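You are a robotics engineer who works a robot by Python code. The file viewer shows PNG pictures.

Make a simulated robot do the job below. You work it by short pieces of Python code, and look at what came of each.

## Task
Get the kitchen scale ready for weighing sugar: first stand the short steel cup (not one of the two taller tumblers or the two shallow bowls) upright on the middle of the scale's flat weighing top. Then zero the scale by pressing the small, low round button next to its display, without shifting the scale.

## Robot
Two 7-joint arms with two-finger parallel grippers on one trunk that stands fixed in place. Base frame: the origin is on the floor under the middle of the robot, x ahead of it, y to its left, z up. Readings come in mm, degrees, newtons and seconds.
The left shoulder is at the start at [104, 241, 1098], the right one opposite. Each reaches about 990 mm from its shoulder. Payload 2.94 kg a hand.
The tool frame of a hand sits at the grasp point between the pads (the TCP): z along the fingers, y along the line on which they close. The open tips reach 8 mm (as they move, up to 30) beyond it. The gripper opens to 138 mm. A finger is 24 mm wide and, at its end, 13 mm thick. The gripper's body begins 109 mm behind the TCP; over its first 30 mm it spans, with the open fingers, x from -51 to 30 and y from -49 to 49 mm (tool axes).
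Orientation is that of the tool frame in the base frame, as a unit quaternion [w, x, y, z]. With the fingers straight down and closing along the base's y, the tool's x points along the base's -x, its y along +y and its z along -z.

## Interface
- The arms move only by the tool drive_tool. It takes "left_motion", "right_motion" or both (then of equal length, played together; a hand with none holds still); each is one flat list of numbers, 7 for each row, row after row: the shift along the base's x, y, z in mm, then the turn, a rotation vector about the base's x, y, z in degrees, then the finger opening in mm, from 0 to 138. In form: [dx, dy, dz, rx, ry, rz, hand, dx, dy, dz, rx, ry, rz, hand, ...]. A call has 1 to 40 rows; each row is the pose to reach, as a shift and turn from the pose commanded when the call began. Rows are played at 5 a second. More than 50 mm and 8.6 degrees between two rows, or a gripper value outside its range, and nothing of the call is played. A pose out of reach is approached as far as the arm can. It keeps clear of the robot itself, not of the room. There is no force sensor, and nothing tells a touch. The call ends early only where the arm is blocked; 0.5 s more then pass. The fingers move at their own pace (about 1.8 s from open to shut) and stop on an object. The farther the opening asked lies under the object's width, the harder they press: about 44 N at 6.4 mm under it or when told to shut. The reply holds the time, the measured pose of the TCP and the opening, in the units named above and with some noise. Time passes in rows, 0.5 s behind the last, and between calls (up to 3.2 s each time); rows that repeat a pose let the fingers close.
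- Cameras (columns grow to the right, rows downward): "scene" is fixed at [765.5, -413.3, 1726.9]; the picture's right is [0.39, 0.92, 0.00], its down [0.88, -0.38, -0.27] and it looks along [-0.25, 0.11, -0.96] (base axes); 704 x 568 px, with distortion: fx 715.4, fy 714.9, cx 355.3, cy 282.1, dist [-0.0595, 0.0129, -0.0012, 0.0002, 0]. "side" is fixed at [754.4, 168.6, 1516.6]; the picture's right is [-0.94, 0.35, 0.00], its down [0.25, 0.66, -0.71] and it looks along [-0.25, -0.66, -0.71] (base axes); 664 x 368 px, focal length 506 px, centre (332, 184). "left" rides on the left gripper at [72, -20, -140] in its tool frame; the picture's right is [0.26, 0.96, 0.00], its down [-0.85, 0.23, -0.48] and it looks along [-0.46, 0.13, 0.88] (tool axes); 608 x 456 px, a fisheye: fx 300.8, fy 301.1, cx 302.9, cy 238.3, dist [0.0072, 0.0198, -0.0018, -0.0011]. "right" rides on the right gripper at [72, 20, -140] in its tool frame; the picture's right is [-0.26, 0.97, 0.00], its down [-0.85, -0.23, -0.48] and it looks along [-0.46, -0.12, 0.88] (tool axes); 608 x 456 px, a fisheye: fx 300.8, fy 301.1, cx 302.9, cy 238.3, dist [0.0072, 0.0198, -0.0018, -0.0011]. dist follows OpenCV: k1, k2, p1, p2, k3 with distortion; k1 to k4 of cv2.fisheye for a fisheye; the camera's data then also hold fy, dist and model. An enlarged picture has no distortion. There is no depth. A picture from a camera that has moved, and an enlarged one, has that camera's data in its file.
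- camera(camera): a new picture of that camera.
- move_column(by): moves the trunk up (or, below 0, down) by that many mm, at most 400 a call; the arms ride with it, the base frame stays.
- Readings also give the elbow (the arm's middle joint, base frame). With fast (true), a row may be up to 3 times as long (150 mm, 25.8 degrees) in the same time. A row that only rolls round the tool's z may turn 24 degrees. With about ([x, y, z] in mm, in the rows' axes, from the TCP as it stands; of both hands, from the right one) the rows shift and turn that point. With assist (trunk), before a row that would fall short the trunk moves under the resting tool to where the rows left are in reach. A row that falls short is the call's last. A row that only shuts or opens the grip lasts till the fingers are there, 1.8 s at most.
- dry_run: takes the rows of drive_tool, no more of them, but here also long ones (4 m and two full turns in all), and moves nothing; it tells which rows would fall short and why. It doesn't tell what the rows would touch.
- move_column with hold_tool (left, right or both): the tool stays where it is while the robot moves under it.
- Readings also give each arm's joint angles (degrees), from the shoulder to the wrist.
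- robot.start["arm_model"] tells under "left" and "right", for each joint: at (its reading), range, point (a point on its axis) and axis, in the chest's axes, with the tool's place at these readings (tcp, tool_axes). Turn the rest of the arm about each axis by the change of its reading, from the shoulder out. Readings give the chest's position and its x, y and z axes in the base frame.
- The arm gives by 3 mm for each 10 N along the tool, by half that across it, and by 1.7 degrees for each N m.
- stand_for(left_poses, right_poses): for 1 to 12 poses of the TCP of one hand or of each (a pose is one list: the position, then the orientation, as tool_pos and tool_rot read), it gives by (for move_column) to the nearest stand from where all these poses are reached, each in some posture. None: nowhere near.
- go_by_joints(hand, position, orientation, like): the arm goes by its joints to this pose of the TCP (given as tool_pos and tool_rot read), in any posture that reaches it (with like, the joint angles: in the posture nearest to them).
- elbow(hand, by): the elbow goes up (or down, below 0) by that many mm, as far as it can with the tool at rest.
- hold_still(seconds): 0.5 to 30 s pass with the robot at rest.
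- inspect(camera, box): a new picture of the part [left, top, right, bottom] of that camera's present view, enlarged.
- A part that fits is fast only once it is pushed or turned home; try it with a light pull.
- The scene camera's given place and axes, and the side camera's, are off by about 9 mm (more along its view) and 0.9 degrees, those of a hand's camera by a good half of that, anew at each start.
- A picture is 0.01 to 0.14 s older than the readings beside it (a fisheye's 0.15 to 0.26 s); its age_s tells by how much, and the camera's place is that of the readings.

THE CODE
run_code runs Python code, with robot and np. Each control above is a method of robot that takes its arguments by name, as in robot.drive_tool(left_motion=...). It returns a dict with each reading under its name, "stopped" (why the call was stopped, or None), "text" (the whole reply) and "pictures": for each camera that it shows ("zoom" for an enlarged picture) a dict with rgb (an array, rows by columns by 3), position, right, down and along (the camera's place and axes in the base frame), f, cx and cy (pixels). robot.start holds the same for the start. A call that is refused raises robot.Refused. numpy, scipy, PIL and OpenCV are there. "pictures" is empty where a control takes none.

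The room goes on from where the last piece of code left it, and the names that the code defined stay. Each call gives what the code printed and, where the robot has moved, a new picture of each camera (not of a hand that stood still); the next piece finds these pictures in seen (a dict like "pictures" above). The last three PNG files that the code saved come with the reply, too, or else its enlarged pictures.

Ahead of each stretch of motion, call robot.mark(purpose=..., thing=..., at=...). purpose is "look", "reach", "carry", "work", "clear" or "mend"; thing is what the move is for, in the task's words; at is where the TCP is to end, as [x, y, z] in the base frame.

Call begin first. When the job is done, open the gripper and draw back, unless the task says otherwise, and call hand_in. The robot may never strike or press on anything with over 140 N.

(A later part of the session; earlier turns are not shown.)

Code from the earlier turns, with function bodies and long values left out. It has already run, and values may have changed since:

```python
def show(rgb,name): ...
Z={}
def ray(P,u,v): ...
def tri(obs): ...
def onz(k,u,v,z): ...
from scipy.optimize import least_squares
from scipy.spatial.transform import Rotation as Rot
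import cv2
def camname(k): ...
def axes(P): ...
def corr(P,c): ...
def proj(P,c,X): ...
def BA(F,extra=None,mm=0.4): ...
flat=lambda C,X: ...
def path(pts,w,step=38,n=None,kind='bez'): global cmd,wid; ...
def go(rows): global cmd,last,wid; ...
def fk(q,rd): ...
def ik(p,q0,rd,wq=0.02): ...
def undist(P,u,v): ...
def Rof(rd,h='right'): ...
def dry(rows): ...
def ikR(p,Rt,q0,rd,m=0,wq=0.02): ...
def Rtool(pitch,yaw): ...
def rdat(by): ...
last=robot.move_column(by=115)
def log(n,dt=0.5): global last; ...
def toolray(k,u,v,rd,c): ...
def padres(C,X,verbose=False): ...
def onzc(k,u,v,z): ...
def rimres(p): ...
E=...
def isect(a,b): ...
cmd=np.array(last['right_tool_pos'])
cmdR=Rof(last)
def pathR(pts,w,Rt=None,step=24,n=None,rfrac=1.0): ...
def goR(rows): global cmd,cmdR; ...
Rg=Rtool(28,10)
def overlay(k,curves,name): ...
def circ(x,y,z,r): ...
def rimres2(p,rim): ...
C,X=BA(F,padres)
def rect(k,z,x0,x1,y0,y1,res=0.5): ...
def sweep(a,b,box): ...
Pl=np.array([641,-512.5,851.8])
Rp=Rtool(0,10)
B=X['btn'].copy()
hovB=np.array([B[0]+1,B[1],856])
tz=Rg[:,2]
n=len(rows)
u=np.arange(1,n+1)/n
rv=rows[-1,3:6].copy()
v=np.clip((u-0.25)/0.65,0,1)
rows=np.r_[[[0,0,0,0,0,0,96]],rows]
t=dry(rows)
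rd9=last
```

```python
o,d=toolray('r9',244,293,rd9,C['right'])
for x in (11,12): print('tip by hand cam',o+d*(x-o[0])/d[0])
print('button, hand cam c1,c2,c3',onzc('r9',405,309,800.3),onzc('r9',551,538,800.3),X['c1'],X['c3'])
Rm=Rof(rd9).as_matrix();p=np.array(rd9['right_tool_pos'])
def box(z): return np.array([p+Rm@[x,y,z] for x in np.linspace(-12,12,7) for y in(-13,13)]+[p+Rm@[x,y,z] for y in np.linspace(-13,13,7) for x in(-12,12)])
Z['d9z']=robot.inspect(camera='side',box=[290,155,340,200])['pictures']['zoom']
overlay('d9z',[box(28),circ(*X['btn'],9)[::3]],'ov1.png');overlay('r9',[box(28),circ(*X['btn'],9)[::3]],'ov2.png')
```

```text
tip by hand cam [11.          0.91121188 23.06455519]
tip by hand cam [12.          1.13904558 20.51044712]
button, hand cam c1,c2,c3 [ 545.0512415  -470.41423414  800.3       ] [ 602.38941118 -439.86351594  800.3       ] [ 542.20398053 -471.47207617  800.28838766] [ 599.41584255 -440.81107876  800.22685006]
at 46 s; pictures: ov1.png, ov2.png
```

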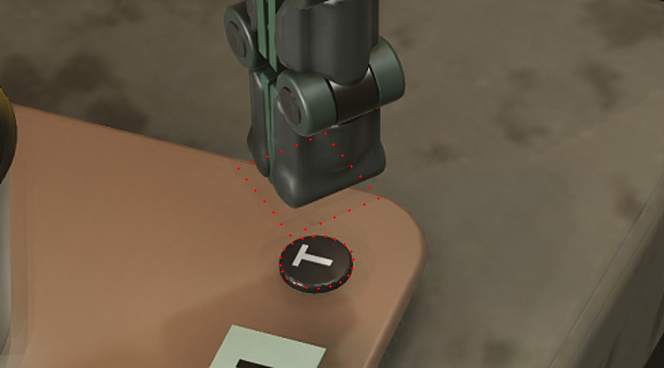

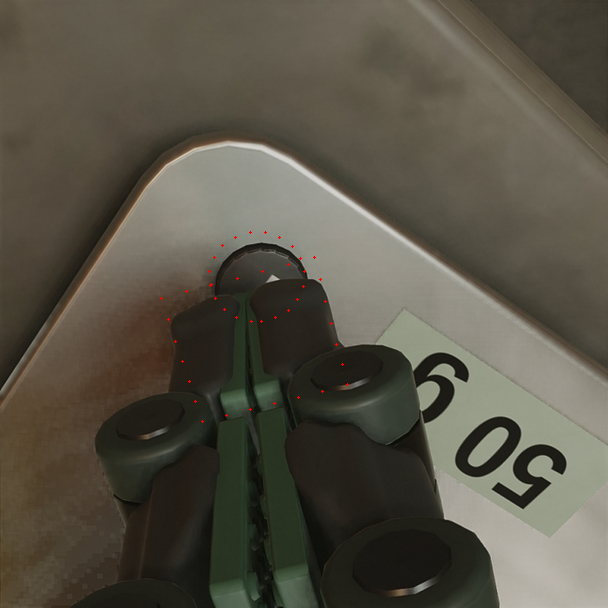

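```python
rr=robot.inspect(camera='right',box=[240,130,400,290]);Z['r10']=rr['pictures']['zoom'];print(Z['r10']['position'],Z['r9']['position'],Z['r10']['along'],Z['r9']['along'],Z['r10']['age_s'],Z['r9']['age_s'])
Z['d10z']=robot.inspect(camera='side',box=[290,155,340,200])['pictures']['zoom']
overlay('d10z',[box(21),circ(*X['btn'],9)[::3]],'ov1.png');overlay('r10',[box(21),circ(*X['btn'],9)[::3],np.array([X['c1'],X['c3']])],'ov2.png')
print(robot.camera(camera='right').keys())
```

```text
[ 461.5 -490.2  995.9] [ 461.5 -490.2  995.9] [ 0.4731 -0.0471 -0.8798] [ 0.4731 -0.0471 -0.8798] 0.182 0.182
dict_keys(['stopped', 'text', 'taken', 'pictures'])
at 46 s; pictures: ov1.png, ov2.png
```

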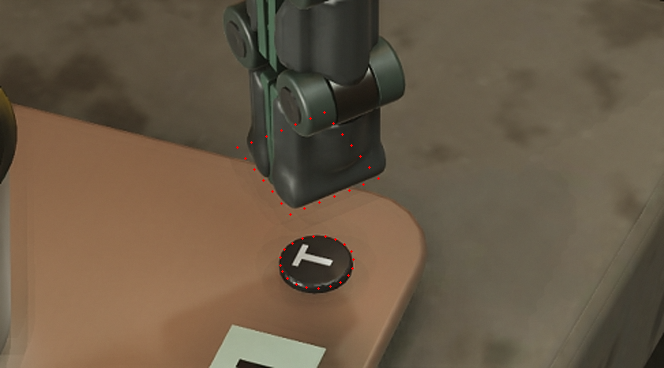

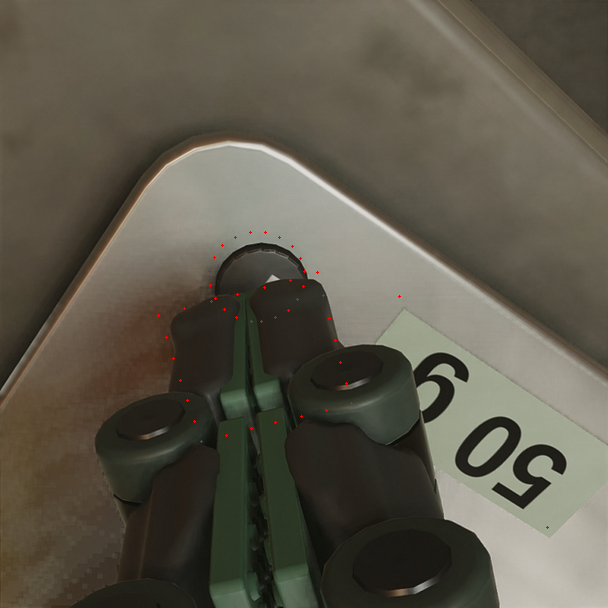

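```python
zs_=[850,841,832,826,822.5,820.3,819,819,822,831,843,852]
xy=np.array([537,-498.0])
rows=np.array([[*((xy-cmd[:2])*min(1,(i+1)/3)),z-cmd[2],0,0,0,0] for i,z in enumerate(zs_)])
t=dry(rows);print(t)
if t.startswith('every'):
    robot.mark(purpose='work',thing='round button next to the display',at=[537,-498,819])
    r=goR(rows)
    Z['d11']=robot.inspect(camera='side',box=[180,145,340,255])['pictures']['zoom']
```

```text
every row is in reach
None cmd [ 537. -498.  852.] {'clock': 49.4, 'right_tool_pos': [538.3, -498.4, 851.2], 'right_tool_rot': [0.0, -0.087, 0.996, -0.003], 'right_width': 0.0, 'right_joint angles': [-38.0, 112.6, 59.2, 111.2, 109.5, -86.5, 20.4], 'right_elbow': [191.4, -587.9, 1120.6], "right joints allow a turn about the tool's z of": [150.0, -190.0], 'chest position': [94.3, -1.5, 989.5], 'chest axes': [[0.965, 0.0002, -0.2624], [-0.0001, 1.0, 0.0006], [0.2624, -0.0005, 0.965]]}
at 49 s; pictures: scene, right, side, 123_zoom.png
```

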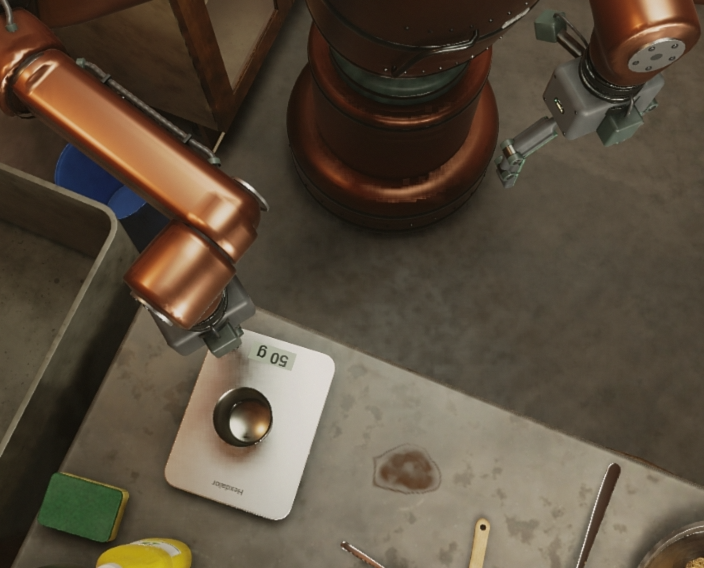

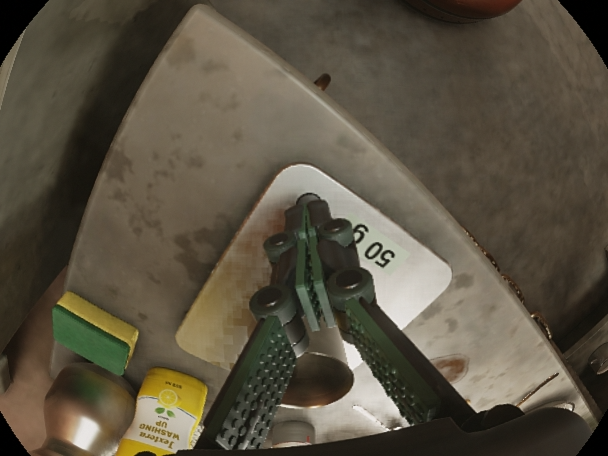

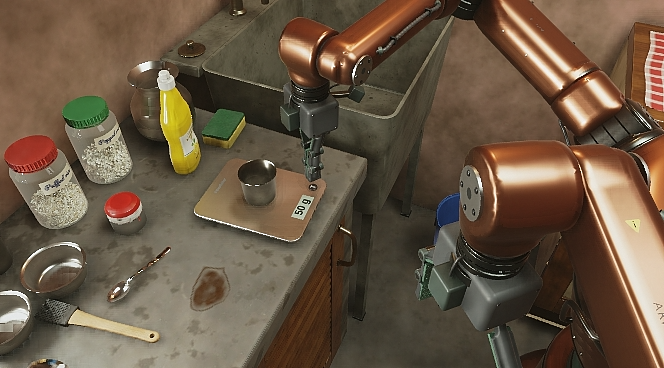

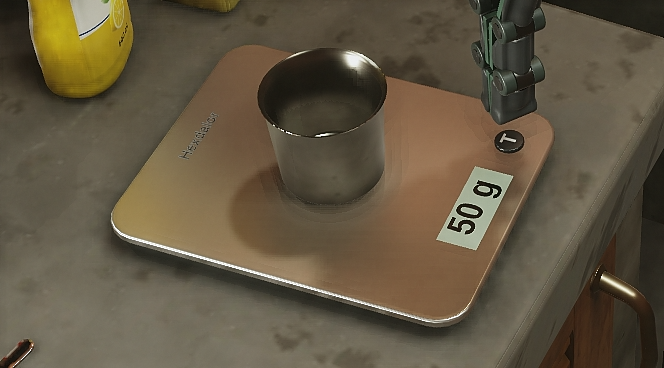

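```python
last=robot.hold_still(seconds=1.5);print(last['right_tool_pos'],last['right_tool_rot'])
rd12=last;Rm=Rof(last).as_matrix();p=np.array(last['right_tool_pos'])
Z['d12z']=robot.inspect(camera='side',box=[295,160,335,200])['pictures']['zoom']
Z['r12']=robot.inspect(camera='right',box=[265,165,365,265])['pictures']['zoom']
Z['l12']=robot.inspect(camera='left',box=[0,60,120,220])['pictures']['zoom']
```

```text
[538.4, -498.4, 851.1] [0.0, -0.087, 0.996, -0.003]
at 51 s; pictures: scene, side, 126_zoom.png, 127_zoom.png, 128_zoom.png
```

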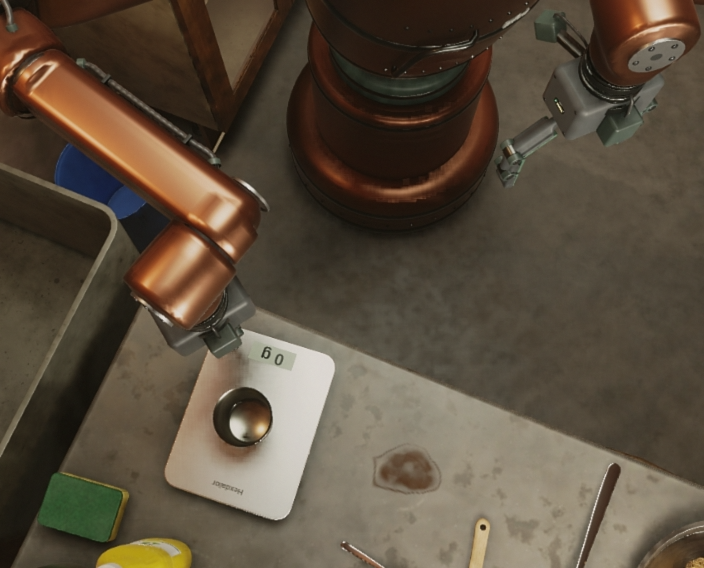

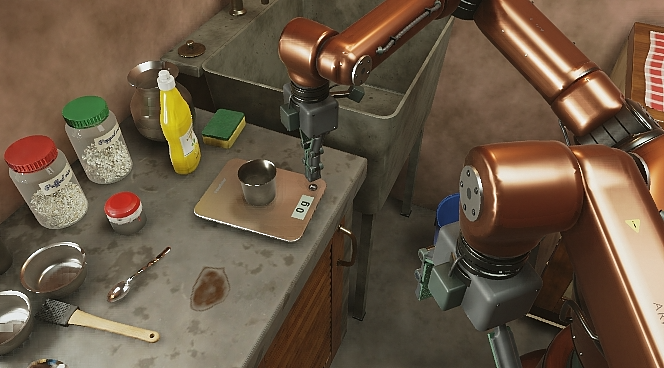

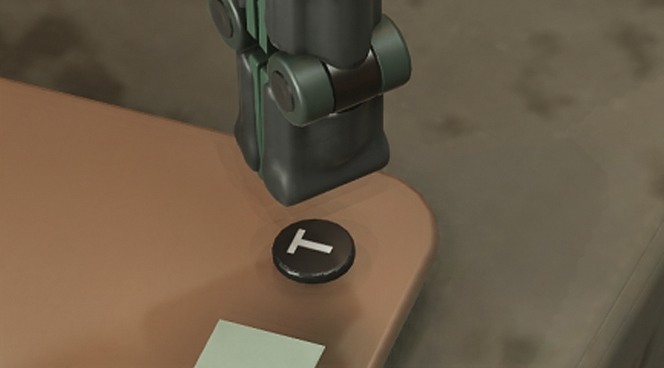

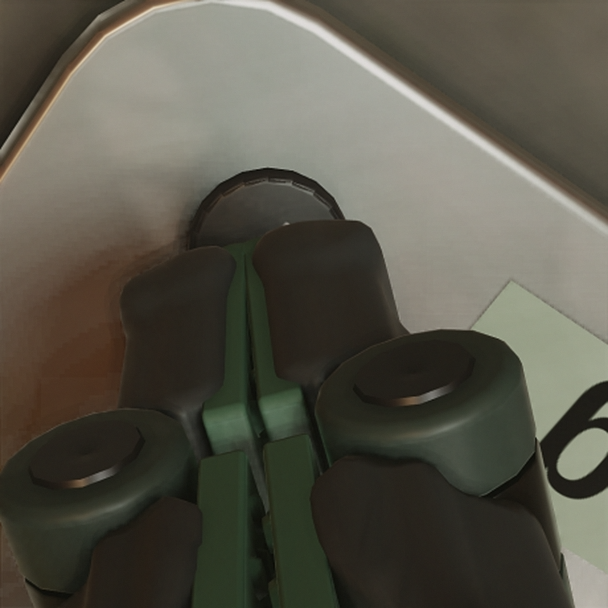

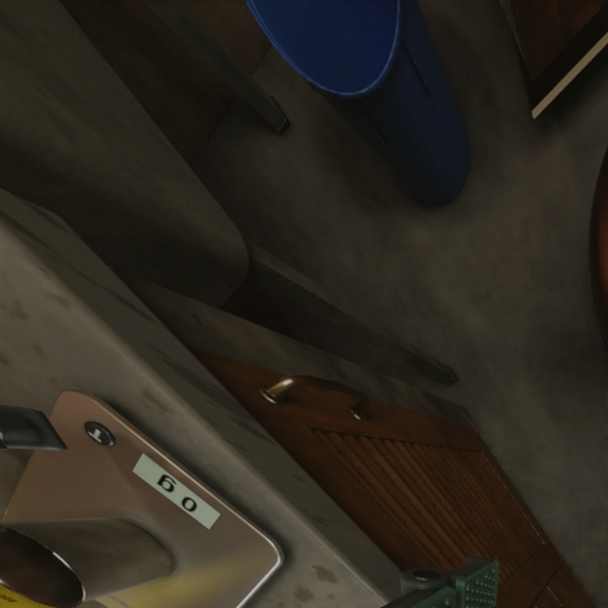

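```python
end=[490,-480,980]
rows=pathR([cmd+[0,0,80],end],138,step=22)
t=dry(rows);print(t)
if t.startswith('every'):
    robot.mark(purpose='clear',thing='kitchen scale',at=end)
    r=goR(rows)
    Z['s13']=robot.inspect(camera='scene',box=[140,310,360,530])['pictures']['zoom']
    Z['d13']=robot.inspect(camera='side',box=[180,145,340,255])['pictures']['zoom']
```

```text
every row is in reach
None cmd [ 490. -480.  980.] {'clock': 53.1, 'right_tool_pos': [490.4, -480.1, 979.6], 'right_tool_rot': [0.001, -0.089, 0.996, -0.003], 'right_width': 138.0, 'right_joint angles': [-24.1, 109.5, 67.9, 111.0, 117.7, -107.4, 25.9], 'right_elbow': [172.5, -595.0, 1120.1], "right joints allow a turn about the tool's z of": [140.0, -190.0], 'chest position': [94.3, -1.4, 989.5], 'chest axes': [[0.965, 0.0001, -0.2623], [0.0, 1.0, 0.0004], [0.2623, -0.0004, 0.965]]}
at 53 s; pictures: scene, right, side, 132_zoom.png, 133_zoom.png
```

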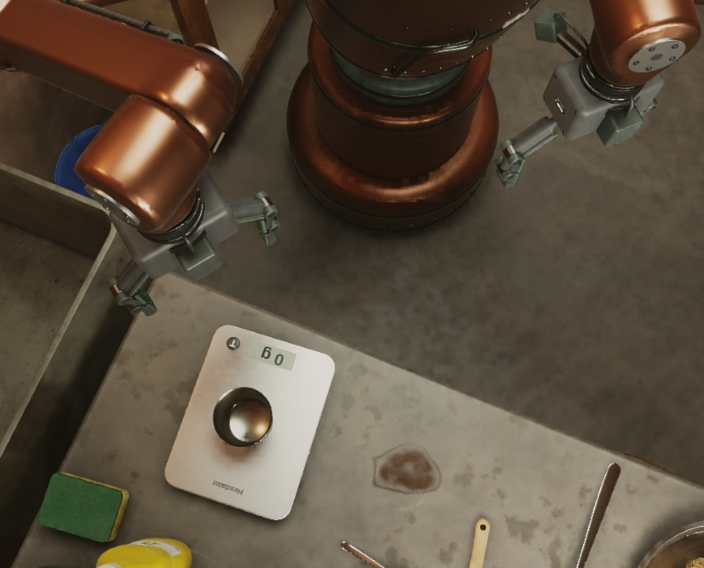

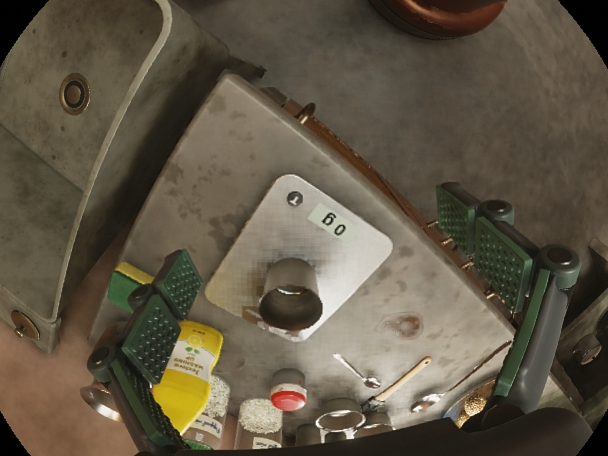

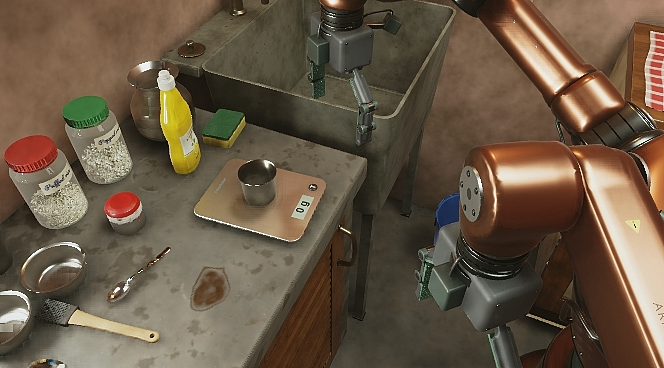

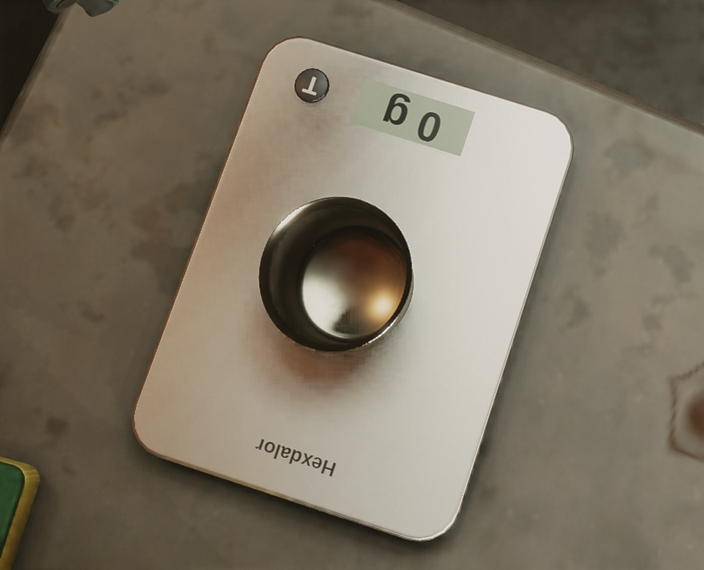

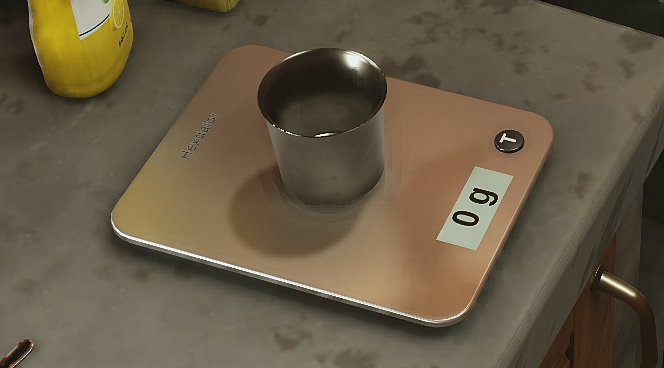

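```python
s=least_squares(rimres2,[641,-513,864,36],args=({'s13':[(259,276),(413,272),(336,197),(335,351)],'d13':[(258,96),(386,85),(328,47),(318,136)]},))
L={n:np.array([onzc(*p,800.3)[:2] for p in v]) for n,v in E.items()}
cor=np.array([isect(L['front'],L['right']),isect(L['right'],L['back']),isect(L['back'],L['left']),isect(L['left'],L['front'])])
print('cup',s.x.round(1),'scale middle',cor.mean(0).round(1))
g=lambda k:cv2.cvtColor(np.ascontiguousarray(Z[k]['rgb']),cv2.COLOR_RGB2GRAY).astype(np.float32)
for b in ((285,60,470,160),(245,430,345,485)):
    print('shift px',cv2.phaseCorrelate(g('s_scale')[b[1]:b[3],b[0]:b[2]],g('s13')[b[1]:b[3],b[0]:b[2]])[0])
```

```text
cup [ 639.6 -513.2  865.3   35.9] scale middle [ 637.8 -511.4]
shift px (0.009836504903134369, 0.053043415824568285)
shift px (0.012186970192921365, -0.006408544222725965)
at 53 s; pictures: none, as the robot has not moved
```

Request:
hand_in()

```text
Handed in.
```

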